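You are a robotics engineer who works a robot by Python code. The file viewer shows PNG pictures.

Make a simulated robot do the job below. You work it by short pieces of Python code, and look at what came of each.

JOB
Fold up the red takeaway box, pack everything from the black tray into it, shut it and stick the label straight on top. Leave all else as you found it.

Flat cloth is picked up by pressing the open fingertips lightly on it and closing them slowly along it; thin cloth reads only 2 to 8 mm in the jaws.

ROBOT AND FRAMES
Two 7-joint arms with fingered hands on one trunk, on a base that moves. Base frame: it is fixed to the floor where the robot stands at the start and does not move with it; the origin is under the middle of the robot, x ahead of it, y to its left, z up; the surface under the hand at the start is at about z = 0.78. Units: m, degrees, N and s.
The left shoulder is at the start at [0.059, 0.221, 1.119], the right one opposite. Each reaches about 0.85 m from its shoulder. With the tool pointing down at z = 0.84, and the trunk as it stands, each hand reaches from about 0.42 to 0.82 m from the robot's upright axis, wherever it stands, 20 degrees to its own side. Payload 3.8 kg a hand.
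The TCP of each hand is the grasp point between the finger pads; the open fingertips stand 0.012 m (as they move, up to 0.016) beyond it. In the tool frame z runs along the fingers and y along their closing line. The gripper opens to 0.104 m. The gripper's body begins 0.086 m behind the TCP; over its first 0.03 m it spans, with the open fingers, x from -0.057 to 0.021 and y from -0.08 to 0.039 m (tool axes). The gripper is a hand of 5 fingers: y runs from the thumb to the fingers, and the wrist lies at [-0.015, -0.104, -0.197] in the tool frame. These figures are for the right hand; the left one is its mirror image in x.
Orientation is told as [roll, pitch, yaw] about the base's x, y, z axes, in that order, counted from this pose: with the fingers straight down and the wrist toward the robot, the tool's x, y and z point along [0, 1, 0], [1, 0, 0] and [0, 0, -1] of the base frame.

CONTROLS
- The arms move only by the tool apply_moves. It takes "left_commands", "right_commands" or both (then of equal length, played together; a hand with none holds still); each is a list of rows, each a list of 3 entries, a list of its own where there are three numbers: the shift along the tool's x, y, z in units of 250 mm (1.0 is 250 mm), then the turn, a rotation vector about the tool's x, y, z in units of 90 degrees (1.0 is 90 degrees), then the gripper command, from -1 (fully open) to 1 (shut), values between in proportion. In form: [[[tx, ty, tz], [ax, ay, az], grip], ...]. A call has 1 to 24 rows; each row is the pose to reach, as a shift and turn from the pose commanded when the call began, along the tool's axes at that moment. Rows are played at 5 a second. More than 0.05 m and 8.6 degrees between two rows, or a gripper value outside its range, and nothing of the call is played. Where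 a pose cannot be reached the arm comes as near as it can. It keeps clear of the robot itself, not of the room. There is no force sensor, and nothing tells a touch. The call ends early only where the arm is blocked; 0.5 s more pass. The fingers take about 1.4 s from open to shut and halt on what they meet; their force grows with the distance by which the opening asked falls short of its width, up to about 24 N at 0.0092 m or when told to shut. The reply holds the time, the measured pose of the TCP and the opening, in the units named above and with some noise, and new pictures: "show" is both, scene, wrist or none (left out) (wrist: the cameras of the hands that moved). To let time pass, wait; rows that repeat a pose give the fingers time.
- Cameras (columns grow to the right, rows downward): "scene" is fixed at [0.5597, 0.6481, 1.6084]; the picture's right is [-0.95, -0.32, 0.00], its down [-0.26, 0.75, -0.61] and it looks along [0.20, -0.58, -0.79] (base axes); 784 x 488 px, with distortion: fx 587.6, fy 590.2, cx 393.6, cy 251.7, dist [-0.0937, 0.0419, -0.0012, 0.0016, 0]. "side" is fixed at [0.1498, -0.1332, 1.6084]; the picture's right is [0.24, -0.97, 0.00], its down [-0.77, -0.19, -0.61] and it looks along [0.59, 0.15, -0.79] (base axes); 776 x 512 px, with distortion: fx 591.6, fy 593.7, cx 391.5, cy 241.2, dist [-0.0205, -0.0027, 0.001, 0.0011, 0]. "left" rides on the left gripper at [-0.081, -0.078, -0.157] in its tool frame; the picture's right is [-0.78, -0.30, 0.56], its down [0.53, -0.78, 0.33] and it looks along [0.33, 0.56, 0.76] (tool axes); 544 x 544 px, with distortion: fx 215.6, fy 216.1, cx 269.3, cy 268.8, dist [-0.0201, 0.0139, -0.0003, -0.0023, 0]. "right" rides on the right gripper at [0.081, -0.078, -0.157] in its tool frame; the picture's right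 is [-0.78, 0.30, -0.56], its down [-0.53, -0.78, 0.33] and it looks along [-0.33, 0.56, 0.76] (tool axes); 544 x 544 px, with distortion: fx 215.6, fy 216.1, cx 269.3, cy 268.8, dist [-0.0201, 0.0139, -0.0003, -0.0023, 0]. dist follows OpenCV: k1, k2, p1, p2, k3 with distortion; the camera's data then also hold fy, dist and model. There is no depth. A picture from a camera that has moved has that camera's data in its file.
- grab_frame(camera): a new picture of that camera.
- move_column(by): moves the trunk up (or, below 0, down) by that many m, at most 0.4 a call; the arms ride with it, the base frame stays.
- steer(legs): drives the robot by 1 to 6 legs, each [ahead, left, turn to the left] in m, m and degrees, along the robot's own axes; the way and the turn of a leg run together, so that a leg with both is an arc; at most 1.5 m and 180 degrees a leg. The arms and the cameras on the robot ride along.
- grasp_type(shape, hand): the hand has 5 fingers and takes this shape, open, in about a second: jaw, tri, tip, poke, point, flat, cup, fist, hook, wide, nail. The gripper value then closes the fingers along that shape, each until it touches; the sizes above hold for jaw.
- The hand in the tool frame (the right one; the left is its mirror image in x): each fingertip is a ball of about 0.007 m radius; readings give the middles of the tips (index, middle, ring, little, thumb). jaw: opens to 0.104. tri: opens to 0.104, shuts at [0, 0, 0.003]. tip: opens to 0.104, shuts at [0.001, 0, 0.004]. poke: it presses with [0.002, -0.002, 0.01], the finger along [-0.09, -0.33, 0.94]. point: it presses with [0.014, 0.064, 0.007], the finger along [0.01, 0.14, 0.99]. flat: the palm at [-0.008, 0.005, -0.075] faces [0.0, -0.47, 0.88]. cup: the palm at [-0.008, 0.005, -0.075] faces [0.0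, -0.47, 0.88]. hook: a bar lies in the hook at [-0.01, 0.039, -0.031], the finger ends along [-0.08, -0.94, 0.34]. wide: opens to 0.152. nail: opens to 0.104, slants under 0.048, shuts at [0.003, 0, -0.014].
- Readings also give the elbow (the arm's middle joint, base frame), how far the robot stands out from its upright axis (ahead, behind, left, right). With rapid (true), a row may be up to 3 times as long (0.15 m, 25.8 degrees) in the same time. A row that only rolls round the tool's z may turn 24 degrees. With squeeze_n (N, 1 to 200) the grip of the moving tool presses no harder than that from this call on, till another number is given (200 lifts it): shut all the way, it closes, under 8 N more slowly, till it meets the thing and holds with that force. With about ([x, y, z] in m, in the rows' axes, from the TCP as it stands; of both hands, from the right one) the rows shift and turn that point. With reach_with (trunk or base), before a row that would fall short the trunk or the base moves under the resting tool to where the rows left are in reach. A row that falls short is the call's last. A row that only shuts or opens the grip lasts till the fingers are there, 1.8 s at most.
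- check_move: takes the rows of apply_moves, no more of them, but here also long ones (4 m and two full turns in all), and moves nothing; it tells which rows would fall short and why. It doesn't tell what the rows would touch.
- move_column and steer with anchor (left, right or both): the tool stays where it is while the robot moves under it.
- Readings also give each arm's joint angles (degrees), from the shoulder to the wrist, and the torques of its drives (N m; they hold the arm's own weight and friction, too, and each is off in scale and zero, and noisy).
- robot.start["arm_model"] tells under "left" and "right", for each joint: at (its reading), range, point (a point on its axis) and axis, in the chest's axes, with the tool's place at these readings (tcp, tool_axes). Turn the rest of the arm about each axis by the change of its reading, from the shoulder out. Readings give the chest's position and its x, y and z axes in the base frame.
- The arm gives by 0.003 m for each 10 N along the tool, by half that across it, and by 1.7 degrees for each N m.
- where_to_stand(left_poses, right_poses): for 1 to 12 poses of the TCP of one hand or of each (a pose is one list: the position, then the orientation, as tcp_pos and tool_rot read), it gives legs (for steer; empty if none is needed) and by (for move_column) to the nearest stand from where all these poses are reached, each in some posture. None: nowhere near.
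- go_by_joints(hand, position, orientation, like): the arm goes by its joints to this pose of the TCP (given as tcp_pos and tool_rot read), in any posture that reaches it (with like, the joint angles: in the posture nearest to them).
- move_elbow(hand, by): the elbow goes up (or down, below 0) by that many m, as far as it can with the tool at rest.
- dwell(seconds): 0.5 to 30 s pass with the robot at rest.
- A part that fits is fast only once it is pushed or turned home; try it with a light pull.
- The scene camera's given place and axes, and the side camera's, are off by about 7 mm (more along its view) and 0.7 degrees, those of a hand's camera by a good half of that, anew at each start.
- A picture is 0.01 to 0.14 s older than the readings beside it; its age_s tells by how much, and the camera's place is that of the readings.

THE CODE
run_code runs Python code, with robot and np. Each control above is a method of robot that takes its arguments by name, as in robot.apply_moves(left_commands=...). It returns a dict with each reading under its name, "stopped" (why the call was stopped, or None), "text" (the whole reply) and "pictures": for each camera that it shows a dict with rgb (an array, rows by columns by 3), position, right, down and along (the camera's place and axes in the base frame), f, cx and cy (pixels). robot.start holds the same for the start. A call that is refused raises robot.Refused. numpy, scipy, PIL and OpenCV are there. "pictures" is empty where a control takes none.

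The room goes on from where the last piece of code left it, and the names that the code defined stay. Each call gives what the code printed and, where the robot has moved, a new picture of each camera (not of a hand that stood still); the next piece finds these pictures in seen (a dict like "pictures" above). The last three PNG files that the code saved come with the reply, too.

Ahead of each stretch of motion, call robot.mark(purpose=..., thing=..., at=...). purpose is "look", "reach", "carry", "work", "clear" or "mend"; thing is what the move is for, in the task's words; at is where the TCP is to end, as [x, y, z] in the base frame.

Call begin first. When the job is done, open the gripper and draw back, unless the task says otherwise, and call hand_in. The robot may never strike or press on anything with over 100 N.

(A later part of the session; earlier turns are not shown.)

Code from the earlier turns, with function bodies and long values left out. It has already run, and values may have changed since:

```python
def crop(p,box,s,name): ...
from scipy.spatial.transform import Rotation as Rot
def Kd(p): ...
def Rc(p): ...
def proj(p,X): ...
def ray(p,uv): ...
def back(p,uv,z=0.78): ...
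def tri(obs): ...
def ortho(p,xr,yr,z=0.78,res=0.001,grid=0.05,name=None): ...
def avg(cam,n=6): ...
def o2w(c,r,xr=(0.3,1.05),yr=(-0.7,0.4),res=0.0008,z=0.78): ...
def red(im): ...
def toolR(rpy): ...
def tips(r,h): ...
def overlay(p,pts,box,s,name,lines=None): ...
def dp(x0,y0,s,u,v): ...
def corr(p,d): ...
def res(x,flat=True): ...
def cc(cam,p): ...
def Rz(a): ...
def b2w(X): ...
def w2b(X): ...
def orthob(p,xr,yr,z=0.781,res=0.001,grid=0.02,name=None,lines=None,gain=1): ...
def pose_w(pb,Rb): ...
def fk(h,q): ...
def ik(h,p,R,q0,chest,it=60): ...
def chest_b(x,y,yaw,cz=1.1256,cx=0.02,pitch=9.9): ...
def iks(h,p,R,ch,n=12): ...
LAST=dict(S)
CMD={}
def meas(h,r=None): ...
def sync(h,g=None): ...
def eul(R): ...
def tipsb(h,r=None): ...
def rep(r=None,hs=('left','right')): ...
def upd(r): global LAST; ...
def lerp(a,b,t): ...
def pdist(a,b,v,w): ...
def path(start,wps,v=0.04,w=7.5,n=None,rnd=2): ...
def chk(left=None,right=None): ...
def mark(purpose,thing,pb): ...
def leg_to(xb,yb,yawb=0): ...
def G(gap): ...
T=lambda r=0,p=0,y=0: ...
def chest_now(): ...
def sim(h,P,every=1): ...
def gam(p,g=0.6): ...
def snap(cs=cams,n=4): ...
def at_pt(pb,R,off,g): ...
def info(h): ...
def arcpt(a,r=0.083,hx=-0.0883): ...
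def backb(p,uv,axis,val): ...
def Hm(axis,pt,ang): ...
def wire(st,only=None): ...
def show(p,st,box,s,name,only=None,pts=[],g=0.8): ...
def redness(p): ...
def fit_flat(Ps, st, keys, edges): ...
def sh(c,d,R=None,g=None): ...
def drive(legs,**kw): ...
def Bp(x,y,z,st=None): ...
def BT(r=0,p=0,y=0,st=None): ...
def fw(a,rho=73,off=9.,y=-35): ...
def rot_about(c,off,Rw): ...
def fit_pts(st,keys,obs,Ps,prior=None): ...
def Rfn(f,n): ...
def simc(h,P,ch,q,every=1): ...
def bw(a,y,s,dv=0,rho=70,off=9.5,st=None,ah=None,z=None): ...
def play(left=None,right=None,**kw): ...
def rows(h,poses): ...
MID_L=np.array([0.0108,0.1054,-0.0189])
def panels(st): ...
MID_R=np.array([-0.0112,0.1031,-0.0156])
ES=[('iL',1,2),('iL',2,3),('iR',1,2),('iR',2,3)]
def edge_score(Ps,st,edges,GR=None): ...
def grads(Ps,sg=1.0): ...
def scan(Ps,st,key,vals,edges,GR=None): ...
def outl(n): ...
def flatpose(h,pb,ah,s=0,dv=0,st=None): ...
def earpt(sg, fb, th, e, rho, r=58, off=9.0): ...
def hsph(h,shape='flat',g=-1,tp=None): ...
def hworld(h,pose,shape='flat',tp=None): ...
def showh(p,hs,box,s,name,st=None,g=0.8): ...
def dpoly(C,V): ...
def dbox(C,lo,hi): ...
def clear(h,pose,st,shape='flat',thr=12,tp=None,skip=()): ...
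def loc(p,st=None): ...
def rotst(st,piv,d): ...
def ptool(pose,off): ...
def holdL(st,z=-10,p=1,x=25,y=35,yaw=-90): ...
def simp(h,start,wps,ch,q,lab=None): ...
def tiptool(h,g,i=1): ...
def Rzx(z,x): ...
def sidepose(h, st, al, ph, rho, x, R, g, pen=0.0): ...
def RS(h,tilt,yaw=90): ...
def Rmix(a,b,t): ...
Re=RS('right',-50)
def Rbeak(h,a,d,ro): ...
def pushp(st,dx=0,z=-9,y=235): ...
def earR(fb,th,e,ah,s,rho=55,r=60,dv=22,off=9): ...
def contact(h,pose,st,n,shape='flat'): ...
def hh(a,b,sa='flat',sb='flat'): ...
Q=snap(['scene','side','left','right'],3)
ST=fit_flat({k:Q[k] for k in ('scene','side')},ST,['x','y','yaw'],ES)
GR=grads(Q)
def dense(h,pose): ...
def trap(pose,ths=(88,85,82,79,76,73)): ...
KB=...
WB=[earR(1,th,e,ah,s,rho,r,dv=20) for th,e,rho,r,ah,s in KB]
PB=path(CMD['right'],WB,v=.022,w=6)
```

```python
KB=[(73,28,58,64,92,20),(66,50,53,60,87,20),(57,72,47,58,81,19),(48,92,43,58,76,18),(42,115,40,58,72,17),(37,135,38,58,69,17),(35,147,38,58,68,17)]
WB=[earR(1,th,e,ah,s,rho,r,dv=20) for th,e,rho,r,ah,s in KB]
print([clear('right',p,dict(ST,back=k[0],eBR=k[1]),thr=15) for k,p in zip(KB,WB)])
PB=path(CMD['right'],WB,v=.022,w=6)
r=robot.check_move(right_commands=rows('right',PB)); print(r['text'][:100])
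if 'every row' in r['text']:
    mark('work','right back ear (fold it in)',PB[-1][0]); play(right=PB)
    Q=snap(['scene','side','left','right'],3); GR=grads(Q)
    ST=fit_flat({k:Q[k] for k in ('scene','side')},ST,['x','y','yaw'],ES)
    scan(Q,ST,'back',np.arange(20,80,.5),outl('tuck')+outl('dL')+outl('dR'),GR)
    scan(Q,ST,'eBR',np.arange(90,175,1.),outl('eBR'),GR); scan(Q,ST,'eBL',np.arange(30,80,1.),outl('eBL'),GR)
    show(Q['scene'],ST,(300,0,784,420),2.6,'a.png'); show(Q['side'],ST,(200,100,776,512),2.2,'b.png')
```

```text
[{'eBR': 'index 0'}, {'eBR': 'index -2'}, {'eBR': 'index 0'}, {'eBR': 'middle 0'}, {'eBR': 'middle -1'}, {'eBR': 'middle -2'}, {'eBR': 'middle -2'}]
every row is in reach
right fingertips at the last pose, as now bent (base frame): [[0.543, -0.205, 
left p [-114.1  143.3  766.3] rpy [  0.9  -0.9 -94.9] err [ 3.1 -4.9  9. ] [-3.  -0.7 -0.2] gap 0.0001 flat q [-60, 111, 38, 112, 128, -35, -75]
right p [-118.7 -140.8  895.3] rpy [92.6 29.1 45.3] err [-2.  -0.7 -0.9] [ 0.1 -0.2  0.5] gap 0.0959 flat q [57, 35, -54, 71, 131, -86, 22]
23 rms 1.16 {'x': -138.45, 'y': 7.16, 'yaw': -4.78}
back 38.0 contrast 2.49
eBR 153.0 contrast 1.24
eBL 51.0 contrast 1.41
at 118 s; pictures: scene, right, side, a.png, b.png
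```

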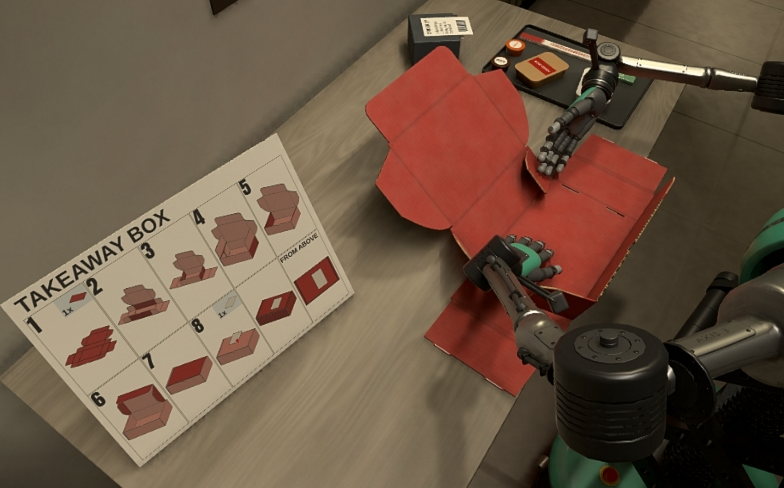

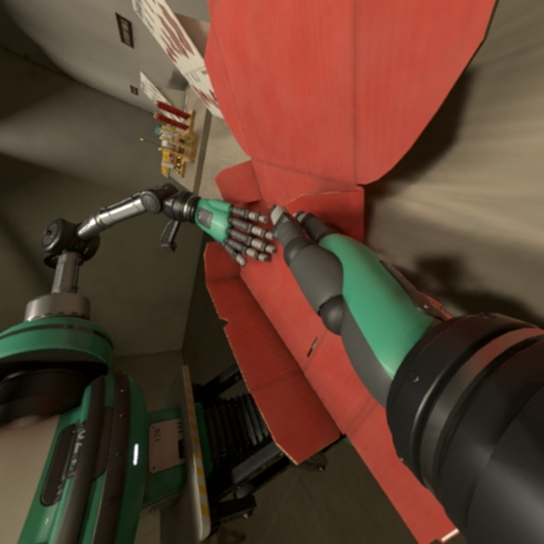

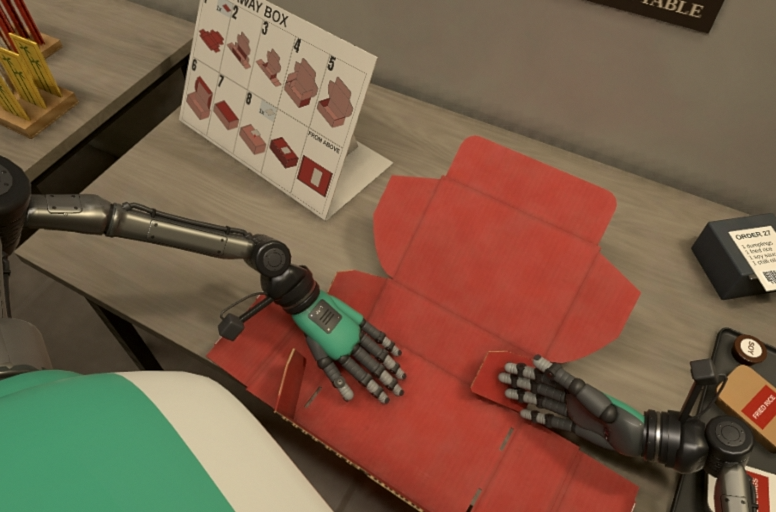

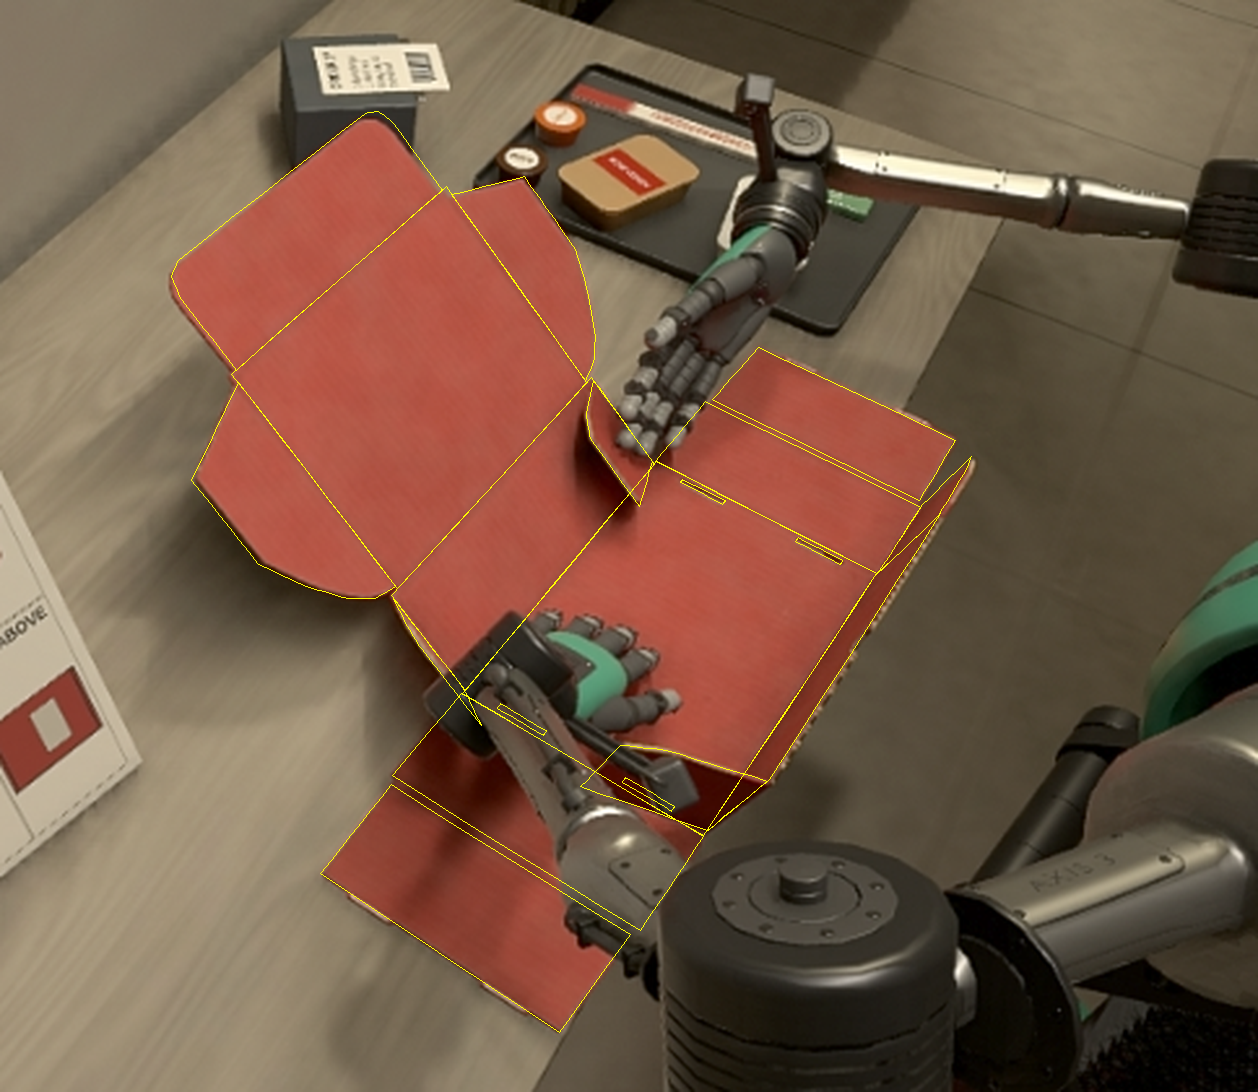

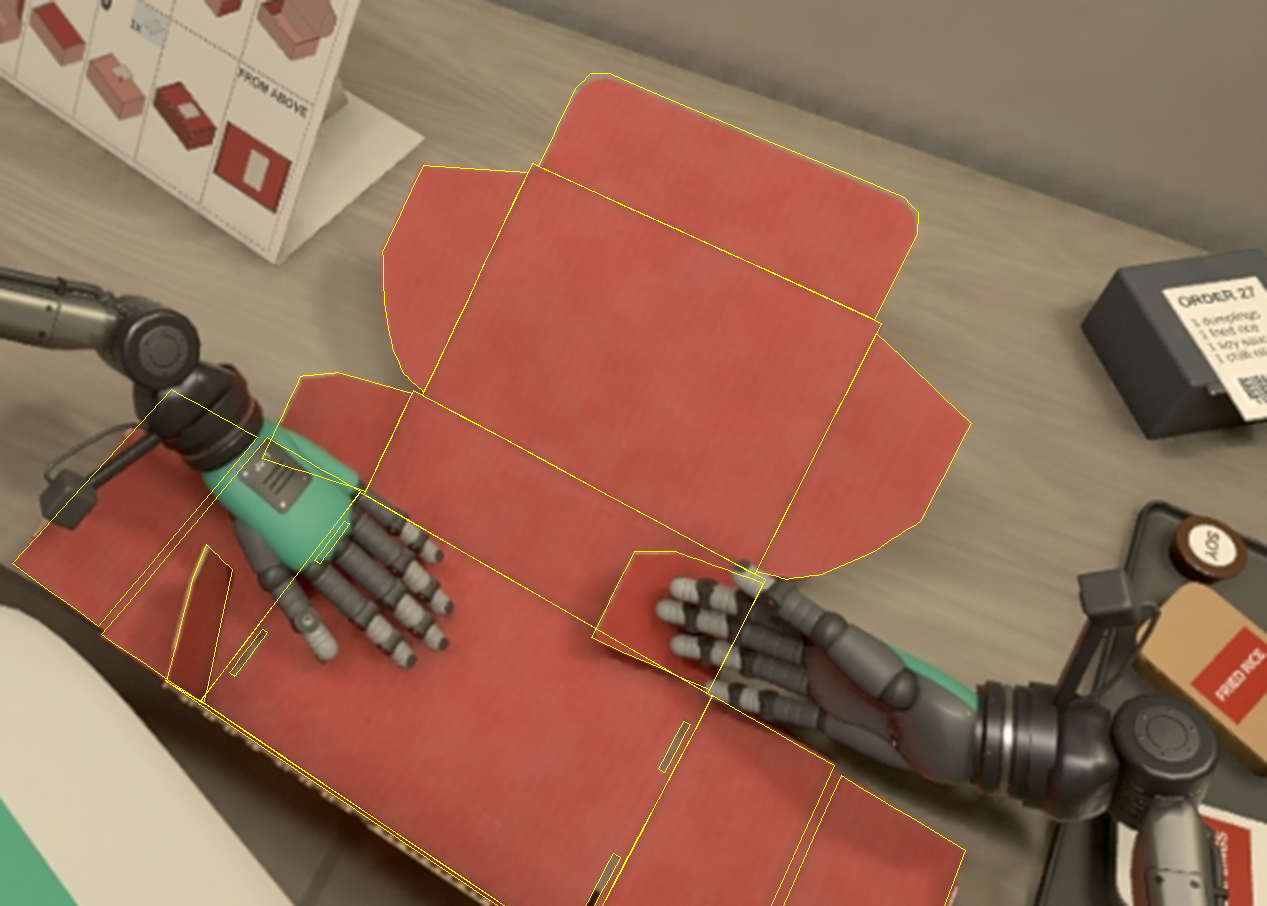

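```python
ST.update(x=-138.3,y=7.5,yaw=-4.75)
SA=dict(ST,back=47,eBR=76)
w0=[earR(1,42,112,74,17,40,58,dv=20),earR(1,47,70,80,17,40,62,dv=20),flatpose('right',(0,-228,66),88,15,20),flatpose('right',(-112,-258,54),98,14,20),flatpose('right',(-126,-225,46),100,14,19),earR(-1,76,-3,100,14,44,62,dv=18)]
P0_=path(CMD['right'],w0,v=.042)
KF=[(80,18,44,61,100,12),(83,45,42,60,98,8),(79,75,40,58,100,4),(73,105,38,58,104,0),(67,130,38,58,108,-3),(63,150,38,58,110,-5)]
WF=[earR(-1,th,e,ah,s,rho,r,dv=18) for th,e,rho,r,ah,s in KF]
for p in P0_: print(np.round(loc(ptool(p,MID_R))),clear('right',p,SA))
for k,p in zip(KF,WF): print(k,np.round(loc(ptool(p,MID_R))),clear('right',p,dict(SA,front=k[0],eFR=k[1])),hh(meas('left')+(-1,),p))
PF=path(P0_[-1],WF,v=.024,w=6)
r=robot.check_move(right_commands=rows('right',P0_+PF)); print(r['text'][:200],len(P0_),len(PF))
```

```text
[  84. -124.   67.] {'eBR': 'middle -9'}
[  73. -161.   67.] {'eBR': 'index 3'}
[  47. -189.   66.] {}
[  16. -213.   66.] {}
[ -18. -230.   64.] {}
[ -55. -243.   60.] {}
[ -92. -250.   56.] {}
[-121. -234.   48.] {'eFR': 'middle 10'}
[-114. -196.   40.] {'eFR': 'index -1'}
(80, 18, 44, 61, 100, 12) [ -89. -195.   45.] {'eFR': 'middle -3', 'iR': 'little 6'} 240
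(83, 45, 42, 60, 98, 8) [ -60. -183.   46.] {'eFR': 'middle -3', 'oR': 'little 9', 'iR': 'little 7'} 218
(79, 75, 40, 58, 100, 4) [ -46. -158.   50.] {'eFR': 'middle -1', 'oR': 'little 11'} 191
(73, 105, 38, 58, 104, 0) [ -46. -128.   53.] {'eFR': 'middle 0'} 165
(67, 130, 38, 58, 108, -3) [ -60. -104.   55.] {'eFR': 'middle 2'} 148
(63, 150, 38, 58, 110, -5) [-75. -89.  51.] {'eFR': 'middle 3'} 141
every row is in reach
right fingertips at the last pose, as now bent (base frame): [[0.365, -0.141, 0.855], [0.374, -0.14, 0.833], [0.375, -0.158, 0.815], [0.372, -0.188, 0.804], [0.346, -0.171, 0.896 9 7
at 118 s; pictures: scene, side
```

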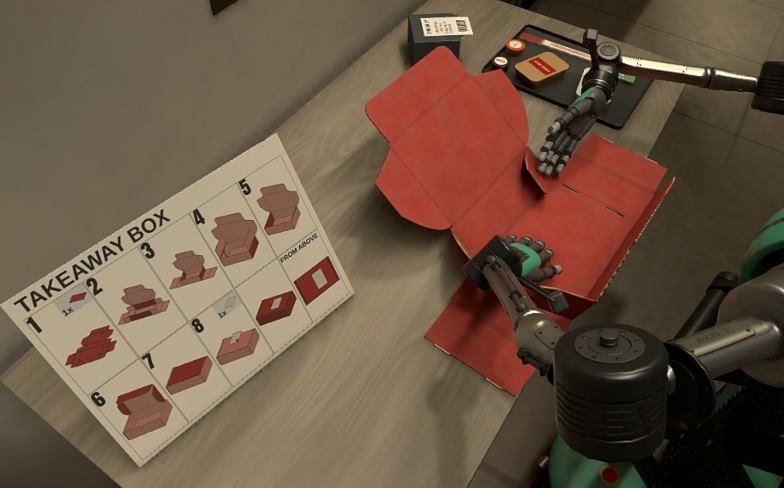

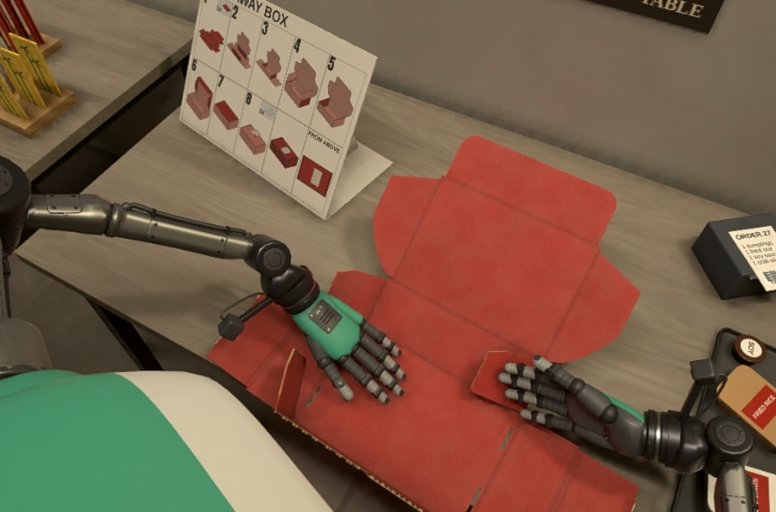

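```python
mark('reach','right front ear',P0_[-1][0]); play(right=P0_)
mark('work','right front ear (fold it in)',PF[-1][0]); play(right=PF)
Q=snap(['scene','side','left','right'],3); GR=grads(Q)
s_=fit_flat({k:Q[k] for k in ('scene','side')},ST,['x','y','yaw'],ES)
scan(Q,ST,'back',np.arange(20,80,.5),outl('tuck')+outl('dL')+outl('dR'),GR)
scan(Q,ST,'front',np.arange(50,90,.5),[('front',1,2)],GR)
for k,a,b in (('eBR',50,100),('eBL',30,80),('eFR',100,175),('eFL',50,80)): scan(Q,ST,k,np.arange(a,b,1.),outl(k),GR)
show(Q['scene'],ST,(300,0,784,420),2.6,'a.png'); show(Q['side'],ST,(200,100,776,512),2.2,'b.png')
```

```text
left p [-113.4  143.7  765.9] rpy [  0.9  -1.2 -94.6] err [ 3.8 -4.5  8.6] [-3.3 -0.6  0.1] gap 0.0001 flat q [-59, 111, 37, 112, 130, -35, -76]
right p [-357.9 -233.1  834.8] rpy [70.1  6.3 41.2] err [-0.9 -2.5 -3.1] [-0.3 -0.2  0.7] gap 0.0959 flat q [18, 86, -47, 114, 149, -66, -34]
left p [-113.6  143.6  766.2] rpy [  0.9  -1.3 -94.4] err [ 3.6 -4.5  8.9] [-3.4 -0.6  0.3] gap 0.0001 flat q [-59, 111, 37, 112, 130, -35, -76]
right p [-293.4 -151.4  848.2] rpy [64.3  7.7 57.6] err [-1.7 -1.3 -1. ] [-0.1 -0.1  0.3] gap 0.0959 flat q [40, 58, -51, 108, 124, -79, -10]
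34 rms 1.01 {'x': -136.76, 'y': 8.83, 'yaw': -4.88}
back 37.0 contrast 2.59
front 71.5 contrast 2.43
eBR 78.0 contrast 1.61
eBL 50.0 contrast 1.32
eFR 152.0 contrast 1.84
eFL 65.0 contrast 1.8
at 122 s; pictures: scene, right, side, a.png, b.png
```

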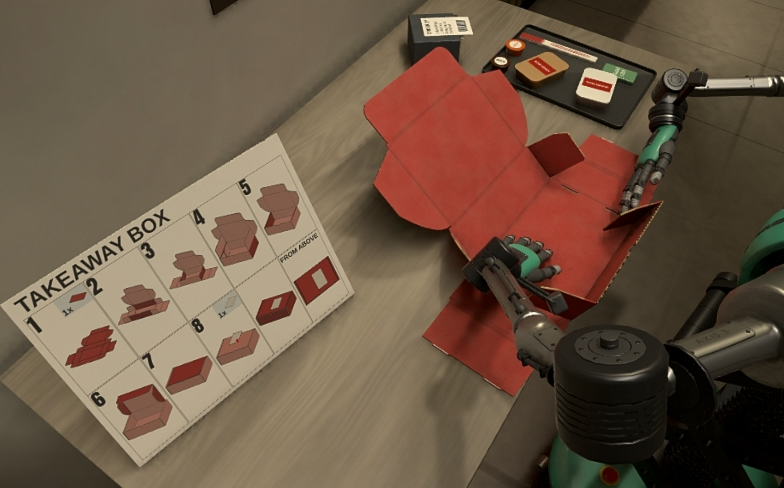

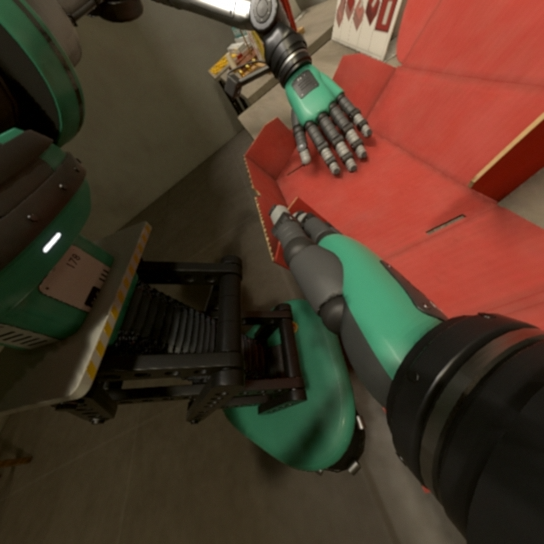

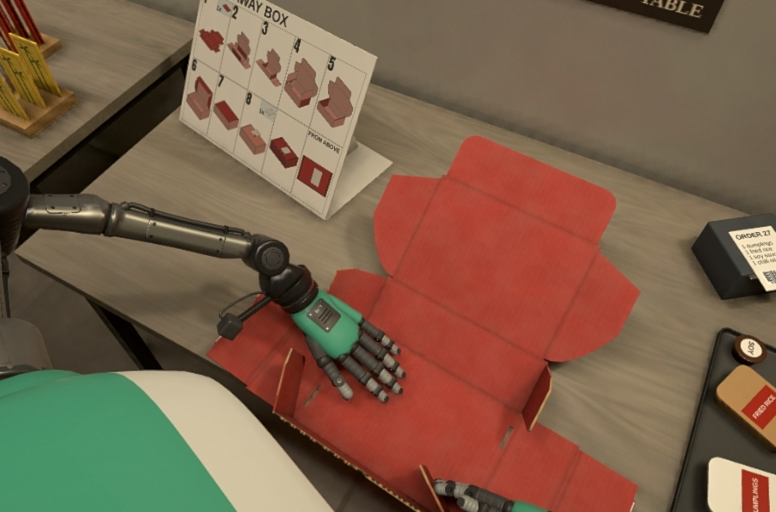

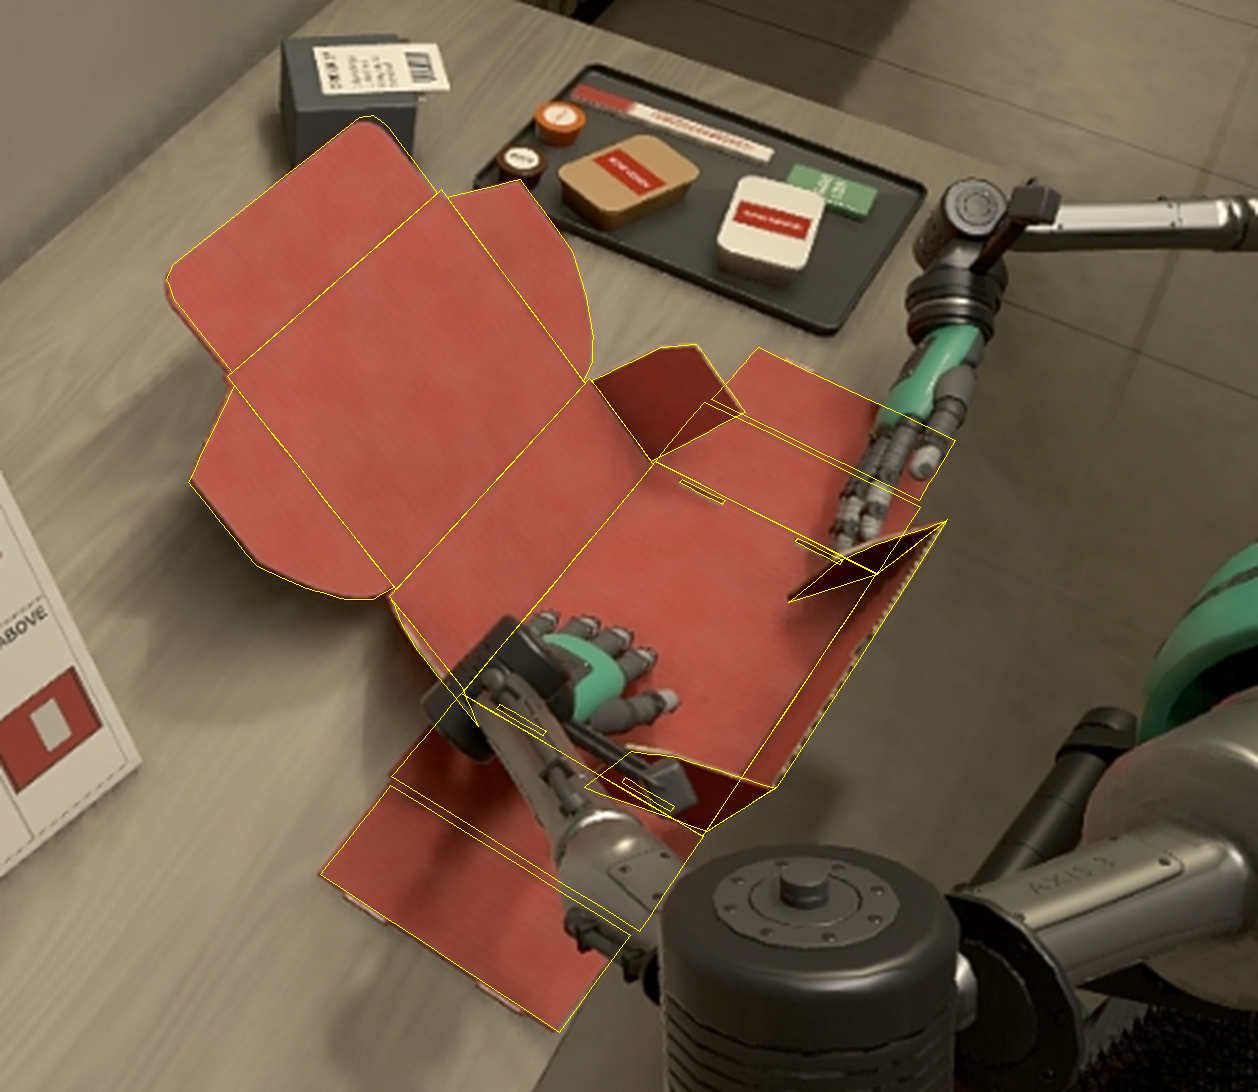

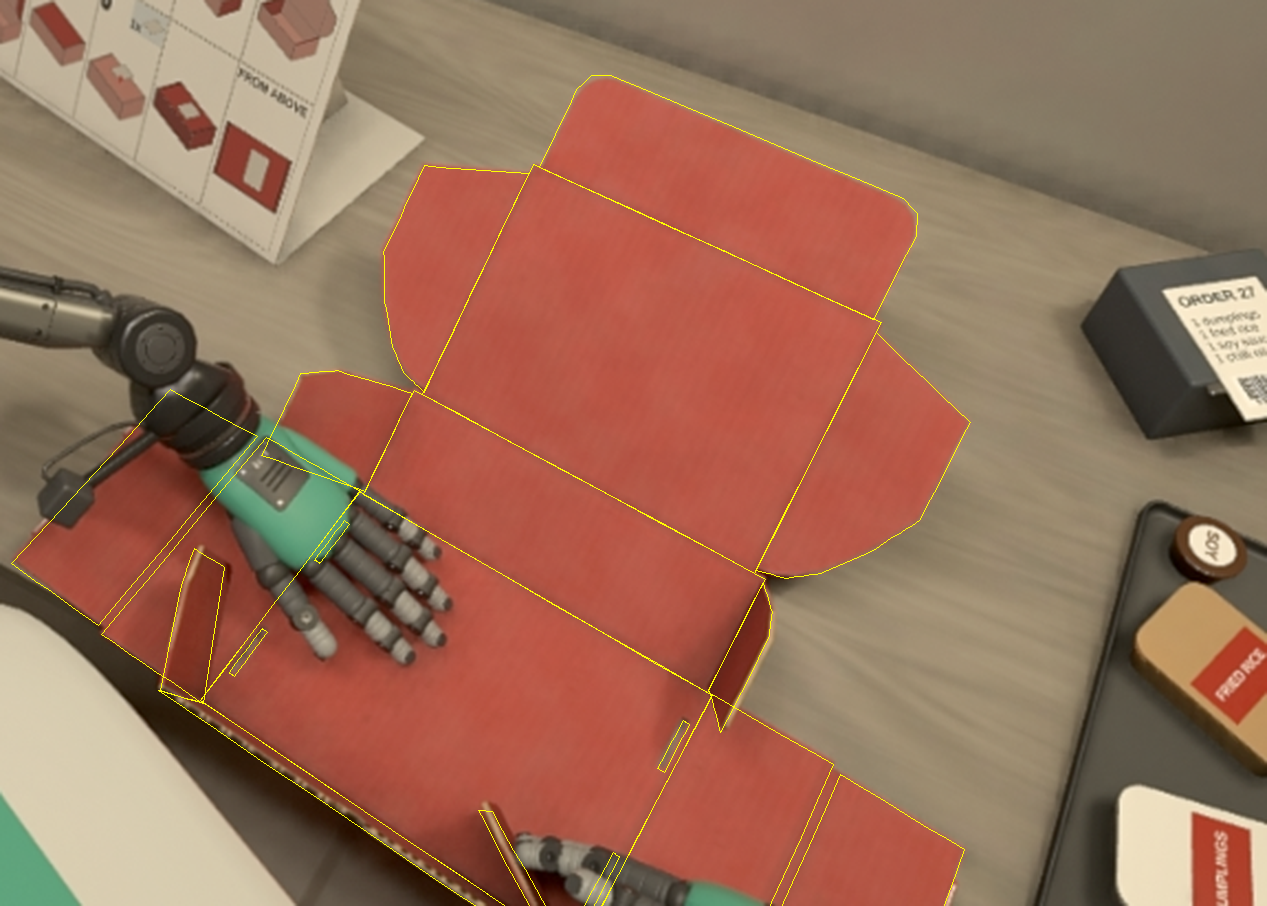

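```python
ST.update(x=-137.7,y=8.0,yaw=-4.8)
SR=dict(ST,back=84,front=77,eFR=78,eBR=78,eFL=66,eBL=112)
ch=chest_now(); Rc=CMD['right'][1]; Re_=Rz(ST['yaw'])@RS('right',-50)
ang=lambda A,B: round(np.degrees(Rot.from_matrix(A@B.T).magnitude()))
for a,d,ro,g,x in [(90,5,0,-1,-70),(80,5,20,-1,-66),(75,10,30,-1,-64),(70,10,45,-1,-66),(65,15,60,-1,-68),(60,25,90,-.5,-70),(60,15,45,-.5,-66),(70,20,45,-1,-66)]:
    R=Rbeak('right',a,d,ro); p,s=sidepose('right',SR,0,0,52,x,R,g)
    print(a,d,ro,g,'tips',np.round(loc(np.array([ptool(p,tiptool('right',g,i)) for i in range(5)]),SR)).astype(int).tolist(),clear('right',p,s,'jaw',thr=25),'rot',ang(Rc,p[1]),ang(p[1],Re_))
    simp('right',CMD['right'],[p],ch,LAST['right_joint angles'])
```

```text
90 5 0 -1 tips [[-70, -279, -13], [-70, -280, -30], [-69, -285, -47], [-72, -305, -60], [-189, -281, -19]] {'iR': 'index 0', 'table': 'middle 19'} rot 67 95
  r 0 [-290 -263  763] [-29  54  -4 101 161 -53 -45] e0.2/0.2 elb [-0.67 -0.44  0.97] wr [-0.41 -0.45  0.76]
80 5 20 -1 tips [[-72, -278, -12], [-66, -279, -28], [-60, -286, -44], [-62, -306, -57], [-181, -264, -59]] {'iR': 'index 0', 'table': 'ring 13'} rot 75 81
  r 0 [-285 -255  744] [-25  39  -3  93 161 -61 -66] e0.0/0.2 elb [-0.68 -0.38  0.92] wr [-0.43 -0.42  0.71]
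75 10 30 -1 tips [[-72, -276, -16], [-64, -280, -31], [-57, -288, -44], [-57, -310, -55], [-172, -262, -80]] {'iR': 'index 0', 'table': 'ring 9'} rot 78 73
  r 0 [-281 -253  732] [-24  37  -3  91 161 -61 -79] e0.0/0.2 elb [-0.68 -0.37  0.91] wr [-0.43 -0.42  0.7 ]
70 10 45 -1 tips [[-77, -274, -14], [-66, -279, -26], [-56, -289, -37], [-55, -312, -46], [-158, -262, -101]] {'iR': 'index 0', 'table': 'ring 9'} rot 84 63
  r 0 [-276 -253  722] [-19  32  -4  84 161 -71 -93] e0.0/0.2 elb [-0.66 -0.35  0.89] wr [-0.42 -0.42  0.67]
65 15 60 -1 tips [[-81, -272, -13], [-68, -280, -22], [-57, -291, -28], [-55, -315, -33], [-142, -275, -115]] {'iR': 'middle -0', 'table': 'ring 10'} rot 88 53
  r 0 [-271 -259  717] [ -17   33   -6   81  161  -74 -108] e0.0/0.2 elb [-0.65 -0.36  0.89] wr [-0.41 -0.43  0.67]
60 25 90 -0.5 tips [[-85, -272, -41], [-70, -280, -42], [-57, -291, -39], [-52, -312, -34], [-100, -309, -125]] {'iR': 'middle 0', 'table': 'little 7'} rot 95 33
  r 0 [-253 -277  700] [  -6   44  -17   76  161  -78 -133] e0.0/0.0 elb [-0.61 -0.41  0.91] wr [-0.37 -0.47  0.69]
60 15 45 -0.5 tips [[-75, -271, -25], [-66, -279, -37], [-59, -292, -46], [-60, -313, -53], [-138, -257, -92]] {'iR': 'index -2', 'table': 'ring 12'} rot 89 69
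  r 0 [-266 -250  722] [-26  28   0  93 161 -59 -98] e0.0/0.1 elb [-0.69 -0.33  0.9 ] wr [-0.44 -0.39  0.69]
70 20 45 -1 tips [[-76, -272, -20], [-66, -279, -31], [-57, -291, -41], [-56, -315, -46], [-162, -274, -102]] {'iR': 'index -1', 'table': 'ring 10'} rot 79 61
  r 0 [-278 -258  720] [-24  39  -4  92 161 -61 -95] e0.0/0.2 elb [-0.68 -0.38  0.92] wr [-0.43 -0.43  0.71]
at 122 s; pictures: none, as the robot has not moved
```

```python
Rb=Rbeak('right',88,12,0)
SA=dict(ST,front=77,eFR=78)
Rw=Rz(ST['yaw'])@Rb
W1=at_pt(Bp(-135,-300,-22),Rw,tiptool('right',-1),-1)
wr=[earR(-1,71,112,104,0,40,58,dv=18),earR(-1,77,72,100,2,44,62,dv=18),at_pt(Bp(-62,-240,58),Rmix(CMD['right'][1],Rw,.3),MID_R,-1),at_pt(Bp(-92,-325,45),Rmix(CMD['right'][1],Rw,.8),MID_R,-1),sh(W1,[0,0,.02])]
L1=(Bp(54,140,135),BT(0,0,-80),-1)
wl=[holdL(ST,z=22,p=10,x=18,y=32),(Bp(20,135,90),BT(0,6,-87),-1),L1]
PRh=path(CMD['right'],wr,v=.04); PLh=path(CMD['left'],wl,v=.03,n=len(PRh)-2); PLh+=[PLh[-1]]*2
for a,b in zip(PLh,PRh): print(np.round(loc(ptool(a,MID_L))),clear('left',a,SA),'|',np.round(loc(ptool(b,MID_R))),clear('right',b,SA))
print(clear('left',L1,dict(SA,back=47,eBL=66),'jaw',thr=30),clear('right',PRh[-1],SA,'jaw',thr=30))
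r=robot.check_move(left_commands=rows('left',PLh),right_commands=rows('right',PRh)); print(r['text'][:400])
KEY=[(0,0,52,-70,Rb,-1),(20,0,52,-62,Rmix(Rb,Re,.15),-1),(45,0,52,-40,Rmix(Rb,Re,.45),-.8),(70,0,54,-10,Rmix(Rb,Re,.8),-.5),(90,0,56,5,Re,-.3)]
WK=[sidepose('right',SR,*k)[0] for k in KEY]
r=robot.check_move(right_commands=rows('right',PRh+[W1]+path(W1,WK,v=.05,w=12))); print(r['text'][:400])
```

```text
[19. 34.  5.] {'base': 'middle -4', 'table': 'middle -1'} | [ -51. -127.   56.] {'eFR': 'index -8'}
[20. 32. 22.] {} | [ -49. -170.   56.] {}
[23. 31. 42.] {} | [ -55. -210.   57.] {}
[28. 30. 65.] {} | [ -61. -239.   56.] {}
[37. 30. 88.] {} | [ -67. -262.   55.] {}
[ 49.  31. 111.] {} | [ -73. -282.   52.] {}
[ 65.  34. 133.] {} | [ -80. -300.   48.] {}
[ 83.  38. 154.] {} | [ -87. -315.   41.] {}
[ 83.  38. 154.] {} | [ -91. -323.   26.] {}
[ 83.  38. 154.] {} | [ -92. -321.    2.] {'iR': 'middle 8'}
{} {}
every row is in reach
left fingertips at the last pose, as now bent (base frame): [[0.546, -0.059, 0.94], [0.566, -0.073, 0.934], [0.589, -0.067, 0.939], [0.614, -0.05, 0.952], [0.523, -0.015, 0.962]]
right fingertips at the last pose, as now bent (base frame): [[0.272, -0.354, 0.805], [0.282, -0.359, 0.784], [0.269, -0.363, 0.762], [0.244, -0.371, 0.743], [0.228, -0.355, 0.839]]
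every row is in reach
right fingertips at the last pose, as now bent (base frame): [[0.411, -0.2, 0.986], [0.435, -0.197, 0.992], [0.453, -0.213, 0.987], [0.467, -0.242, 0.978], [0.37, -0.231, 0.97]]
at 122 s; pictures: scene, side
```

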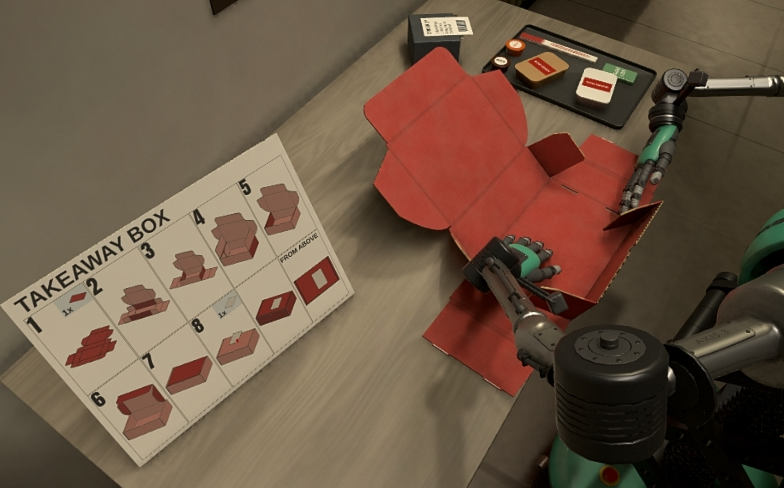

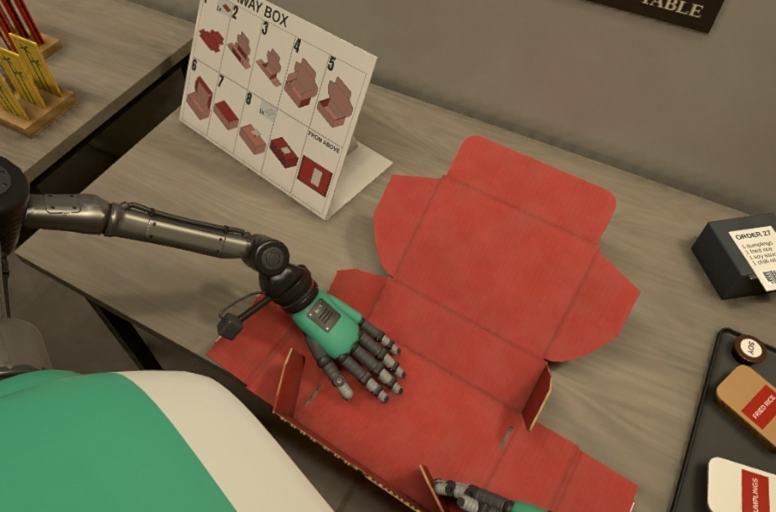

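```python
wr[-1]=sh(W1,[-.008,-.004,.02]); wr[-2]=sh(wr[-2],[-.006,0,0])
PRh=path(CMD['right'],wr,v=.04); PLh=path(CMD['left'],wl,v=.03,n=len(PRh)-2)
mark('reach','left back ear and right side panel',PRh[-1][0]); play(left=PLh,right=PRh)
upd(robot.grasp_type(shape='jaw',hand='left')); upd(robot.grasp_type(shape='jaw',hand='right')); rep()
sync('left',-1); sync('right',-1)
Q=snap(['scene','side','left','right'],3); GR=grads(Q)
s_=fit_flat({k:Q[k] for k in ('scene','side')},ST,['x','y','yaw'],ES); ST.update({k:s_[k] for k in ('x','y','yaw')})
scan(Q,ST,'back',np.arange(20,80,.5),outl('tuck')+outl('dL')+outl('dR'),GR)
scan(Q,ST,'front',np.arange(50,90,.5),[('front',1,2)],GR)
for k,a,b in (('eBR',50,100),('eBL',30,80),('eFR',50,100),('eFL',50,80)): scan(Q,ST,k,np.arange(a,b,1.),outl(k),GR)
show(Q['side'],ST,(150,100,776,512),2.1,'a.png'); show(Q['left'],ST,(0,0,544,544),2,'b.png'); show(Q['right'],ST,(0,0,544,544),2,'c.png'); info('left'); info('right')
```

```text
left p [-69.5 144.2 915.4] rpy [ -0.2   0.3 -84.6] err [ 2.7  1.2 -1.1] [0.3 0.2 0.2] gap 0.0001 flat q [-30, 111, 32, 114, 131, -49, -54]
right p [-364.6 -281.1  789.5] rpy [77.9 -0.1 -6.5] err [-0.5 -2.8 -1.6] [-0.1 -0.1  0.3] gap 0.0959 flat q [-43, 23, 29, 113, 125, -71, -24]
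left p [-69.5 144.3 915.4] rpy [ -0.2   0.3 -84.6] err [ 2.6  1.3 -1.1] [0.3 0.2 0.2] gap 0.0967 jaw q [-30, 111, 32, 114, 131, -49, -54]
right p [-364.7 -281.   789.5] rpy [78.  -0.2 -6.3] err [-0.6 -2.7 -1.6] [-0.  -0.2  0.5] gap 0.0974 jaw q [-43, 23, 29, 113, 125, -71, -24]
Traceback (most recent call last):
  File "code81", line 6, in <module>
    Q=snap(['scene','side','left','right'],3); GR=grads(Q)
  File "code16", line 4, in snap
    def snap(cs=cams,n=4): return {c:cc(c,avg(c,n)) for c in cs}
                                     ~~^^^^^^^^^^^^
  File "code7", line 32, in cc
    def cc(cam,p): return corr(p,CAL[cam])
                          ~~~~^^^^^^^^^^^^
  File "code7", line 11, in corr
    q=dict(p); R=Rc(p); q['position']=np.array(p['position'])+R.T@d[:3]
                 ~~^^^
TypeError: 'numpy.ndarray' object is not callable
at 129 s; pictures: scene, right, left, side
```

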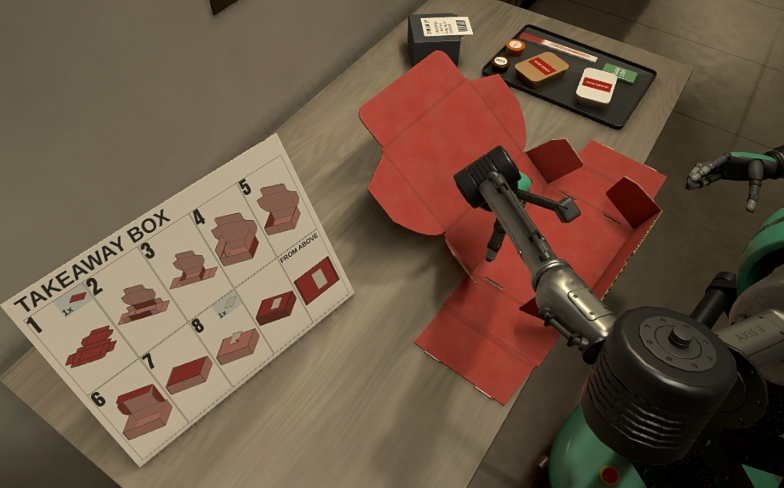

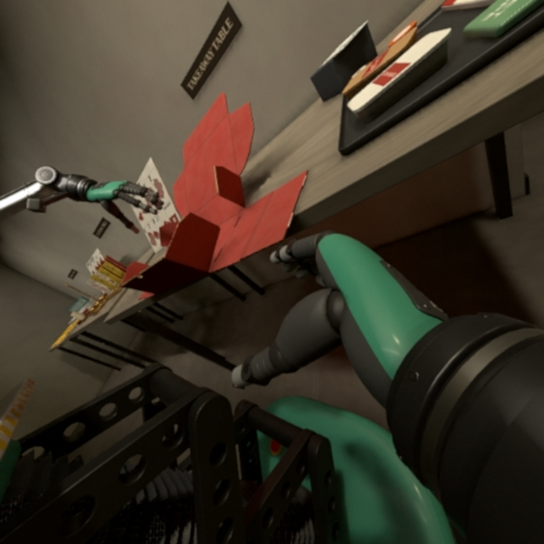

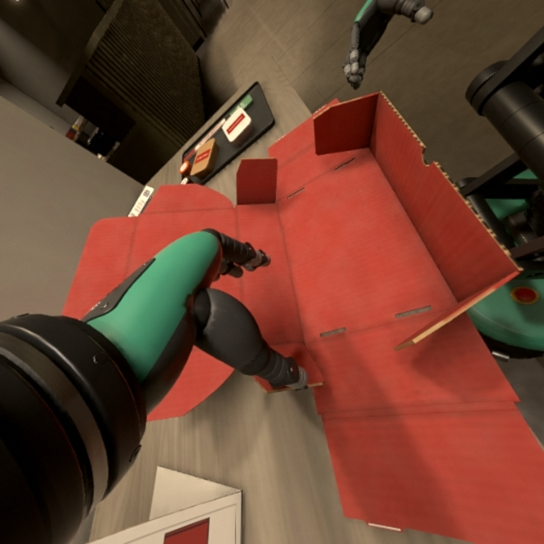

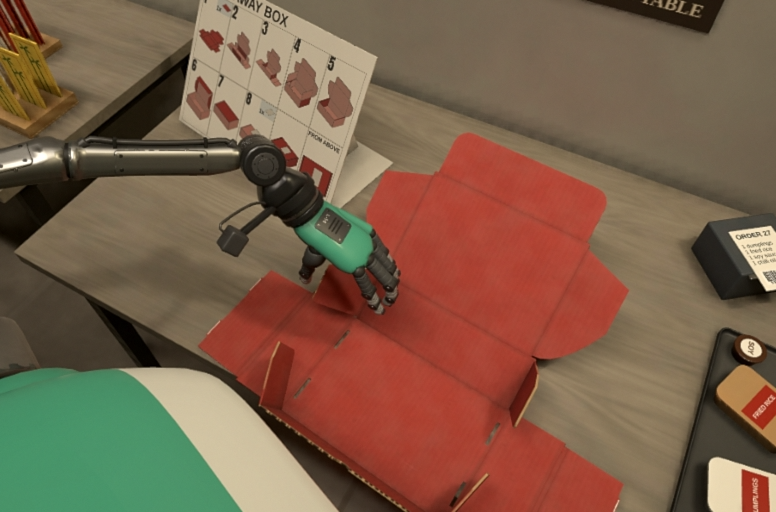

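```python
import linecache
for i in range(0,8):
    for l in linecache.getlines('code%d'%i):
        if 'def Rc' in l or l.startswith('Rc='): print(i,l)
def Rc(p): return np.array([p['right'],p['down'],p['along']],float)
def measure(n=3,cs=('scene','side','left','right'),ears=True,flat=ES):
    global Q,GR
    Q=snap(list(cs),n); GR=grads(Q)
    s_=fit_flat({k:Q[k] for k in ('scene','side')},ST,['x','y','yaw'],flat); ST.update({k:s_[k] for k in ('x','y','yaw')})
    scan(Q,ST,'back',np.arange(20,95,.5),outl('tuck')+outl('dL')+outl('dR'),GR)
    scan(Q,ST,'front',np.arange(55,95,.5),[('front',1,2)],GR)
    if ears:
        for k,a,b in (('eBR',50,110),('eBL',30,125),('eFR',50,110),('eFL',50,100)): scan(Q,ST,k,np.arange(a,b,1.),outl(k),GR)
ST.update(x=-128,y=25,yaw=-3)
measure()
show(Q['side'],ST,(150,100,776,512),2.1,'a.png'); show(Q['left'],ST,(0,0,544,544),2,'b.png'); show(Q['scene'],ST,(300,0,784,420),2.4,'c.png'); info('left'); info('right')
```

```text
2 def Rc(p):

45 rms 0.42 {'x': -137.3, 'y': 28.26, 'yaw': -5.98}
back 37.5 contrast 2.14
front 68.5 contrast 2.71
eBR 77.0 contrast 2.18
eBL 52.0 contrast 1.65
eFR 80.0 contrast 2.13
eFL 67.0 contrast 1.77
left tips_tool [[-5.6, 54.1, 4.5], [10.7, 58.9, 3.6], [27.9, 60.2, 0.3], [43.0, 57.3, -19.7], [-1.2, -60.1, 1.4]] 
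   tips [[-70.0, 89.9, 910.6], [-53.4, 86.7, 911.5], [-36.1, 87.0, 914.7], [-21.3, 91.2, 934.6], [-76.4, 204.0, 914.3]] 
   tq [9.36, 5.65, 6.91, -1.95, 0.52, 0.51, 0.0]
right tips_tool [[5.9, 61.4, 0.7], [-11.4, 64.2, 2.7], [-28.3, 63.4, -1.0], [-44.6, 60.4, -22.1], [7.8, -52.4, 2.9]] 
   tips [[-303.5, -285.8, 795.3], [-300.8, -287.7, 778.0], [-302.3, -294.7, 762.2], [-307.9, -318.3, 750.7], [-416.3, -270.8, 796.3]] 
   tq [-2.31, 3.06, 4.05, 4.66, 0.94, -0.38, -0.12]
at 135 s; pictures: a.png, b.png, c.png
```

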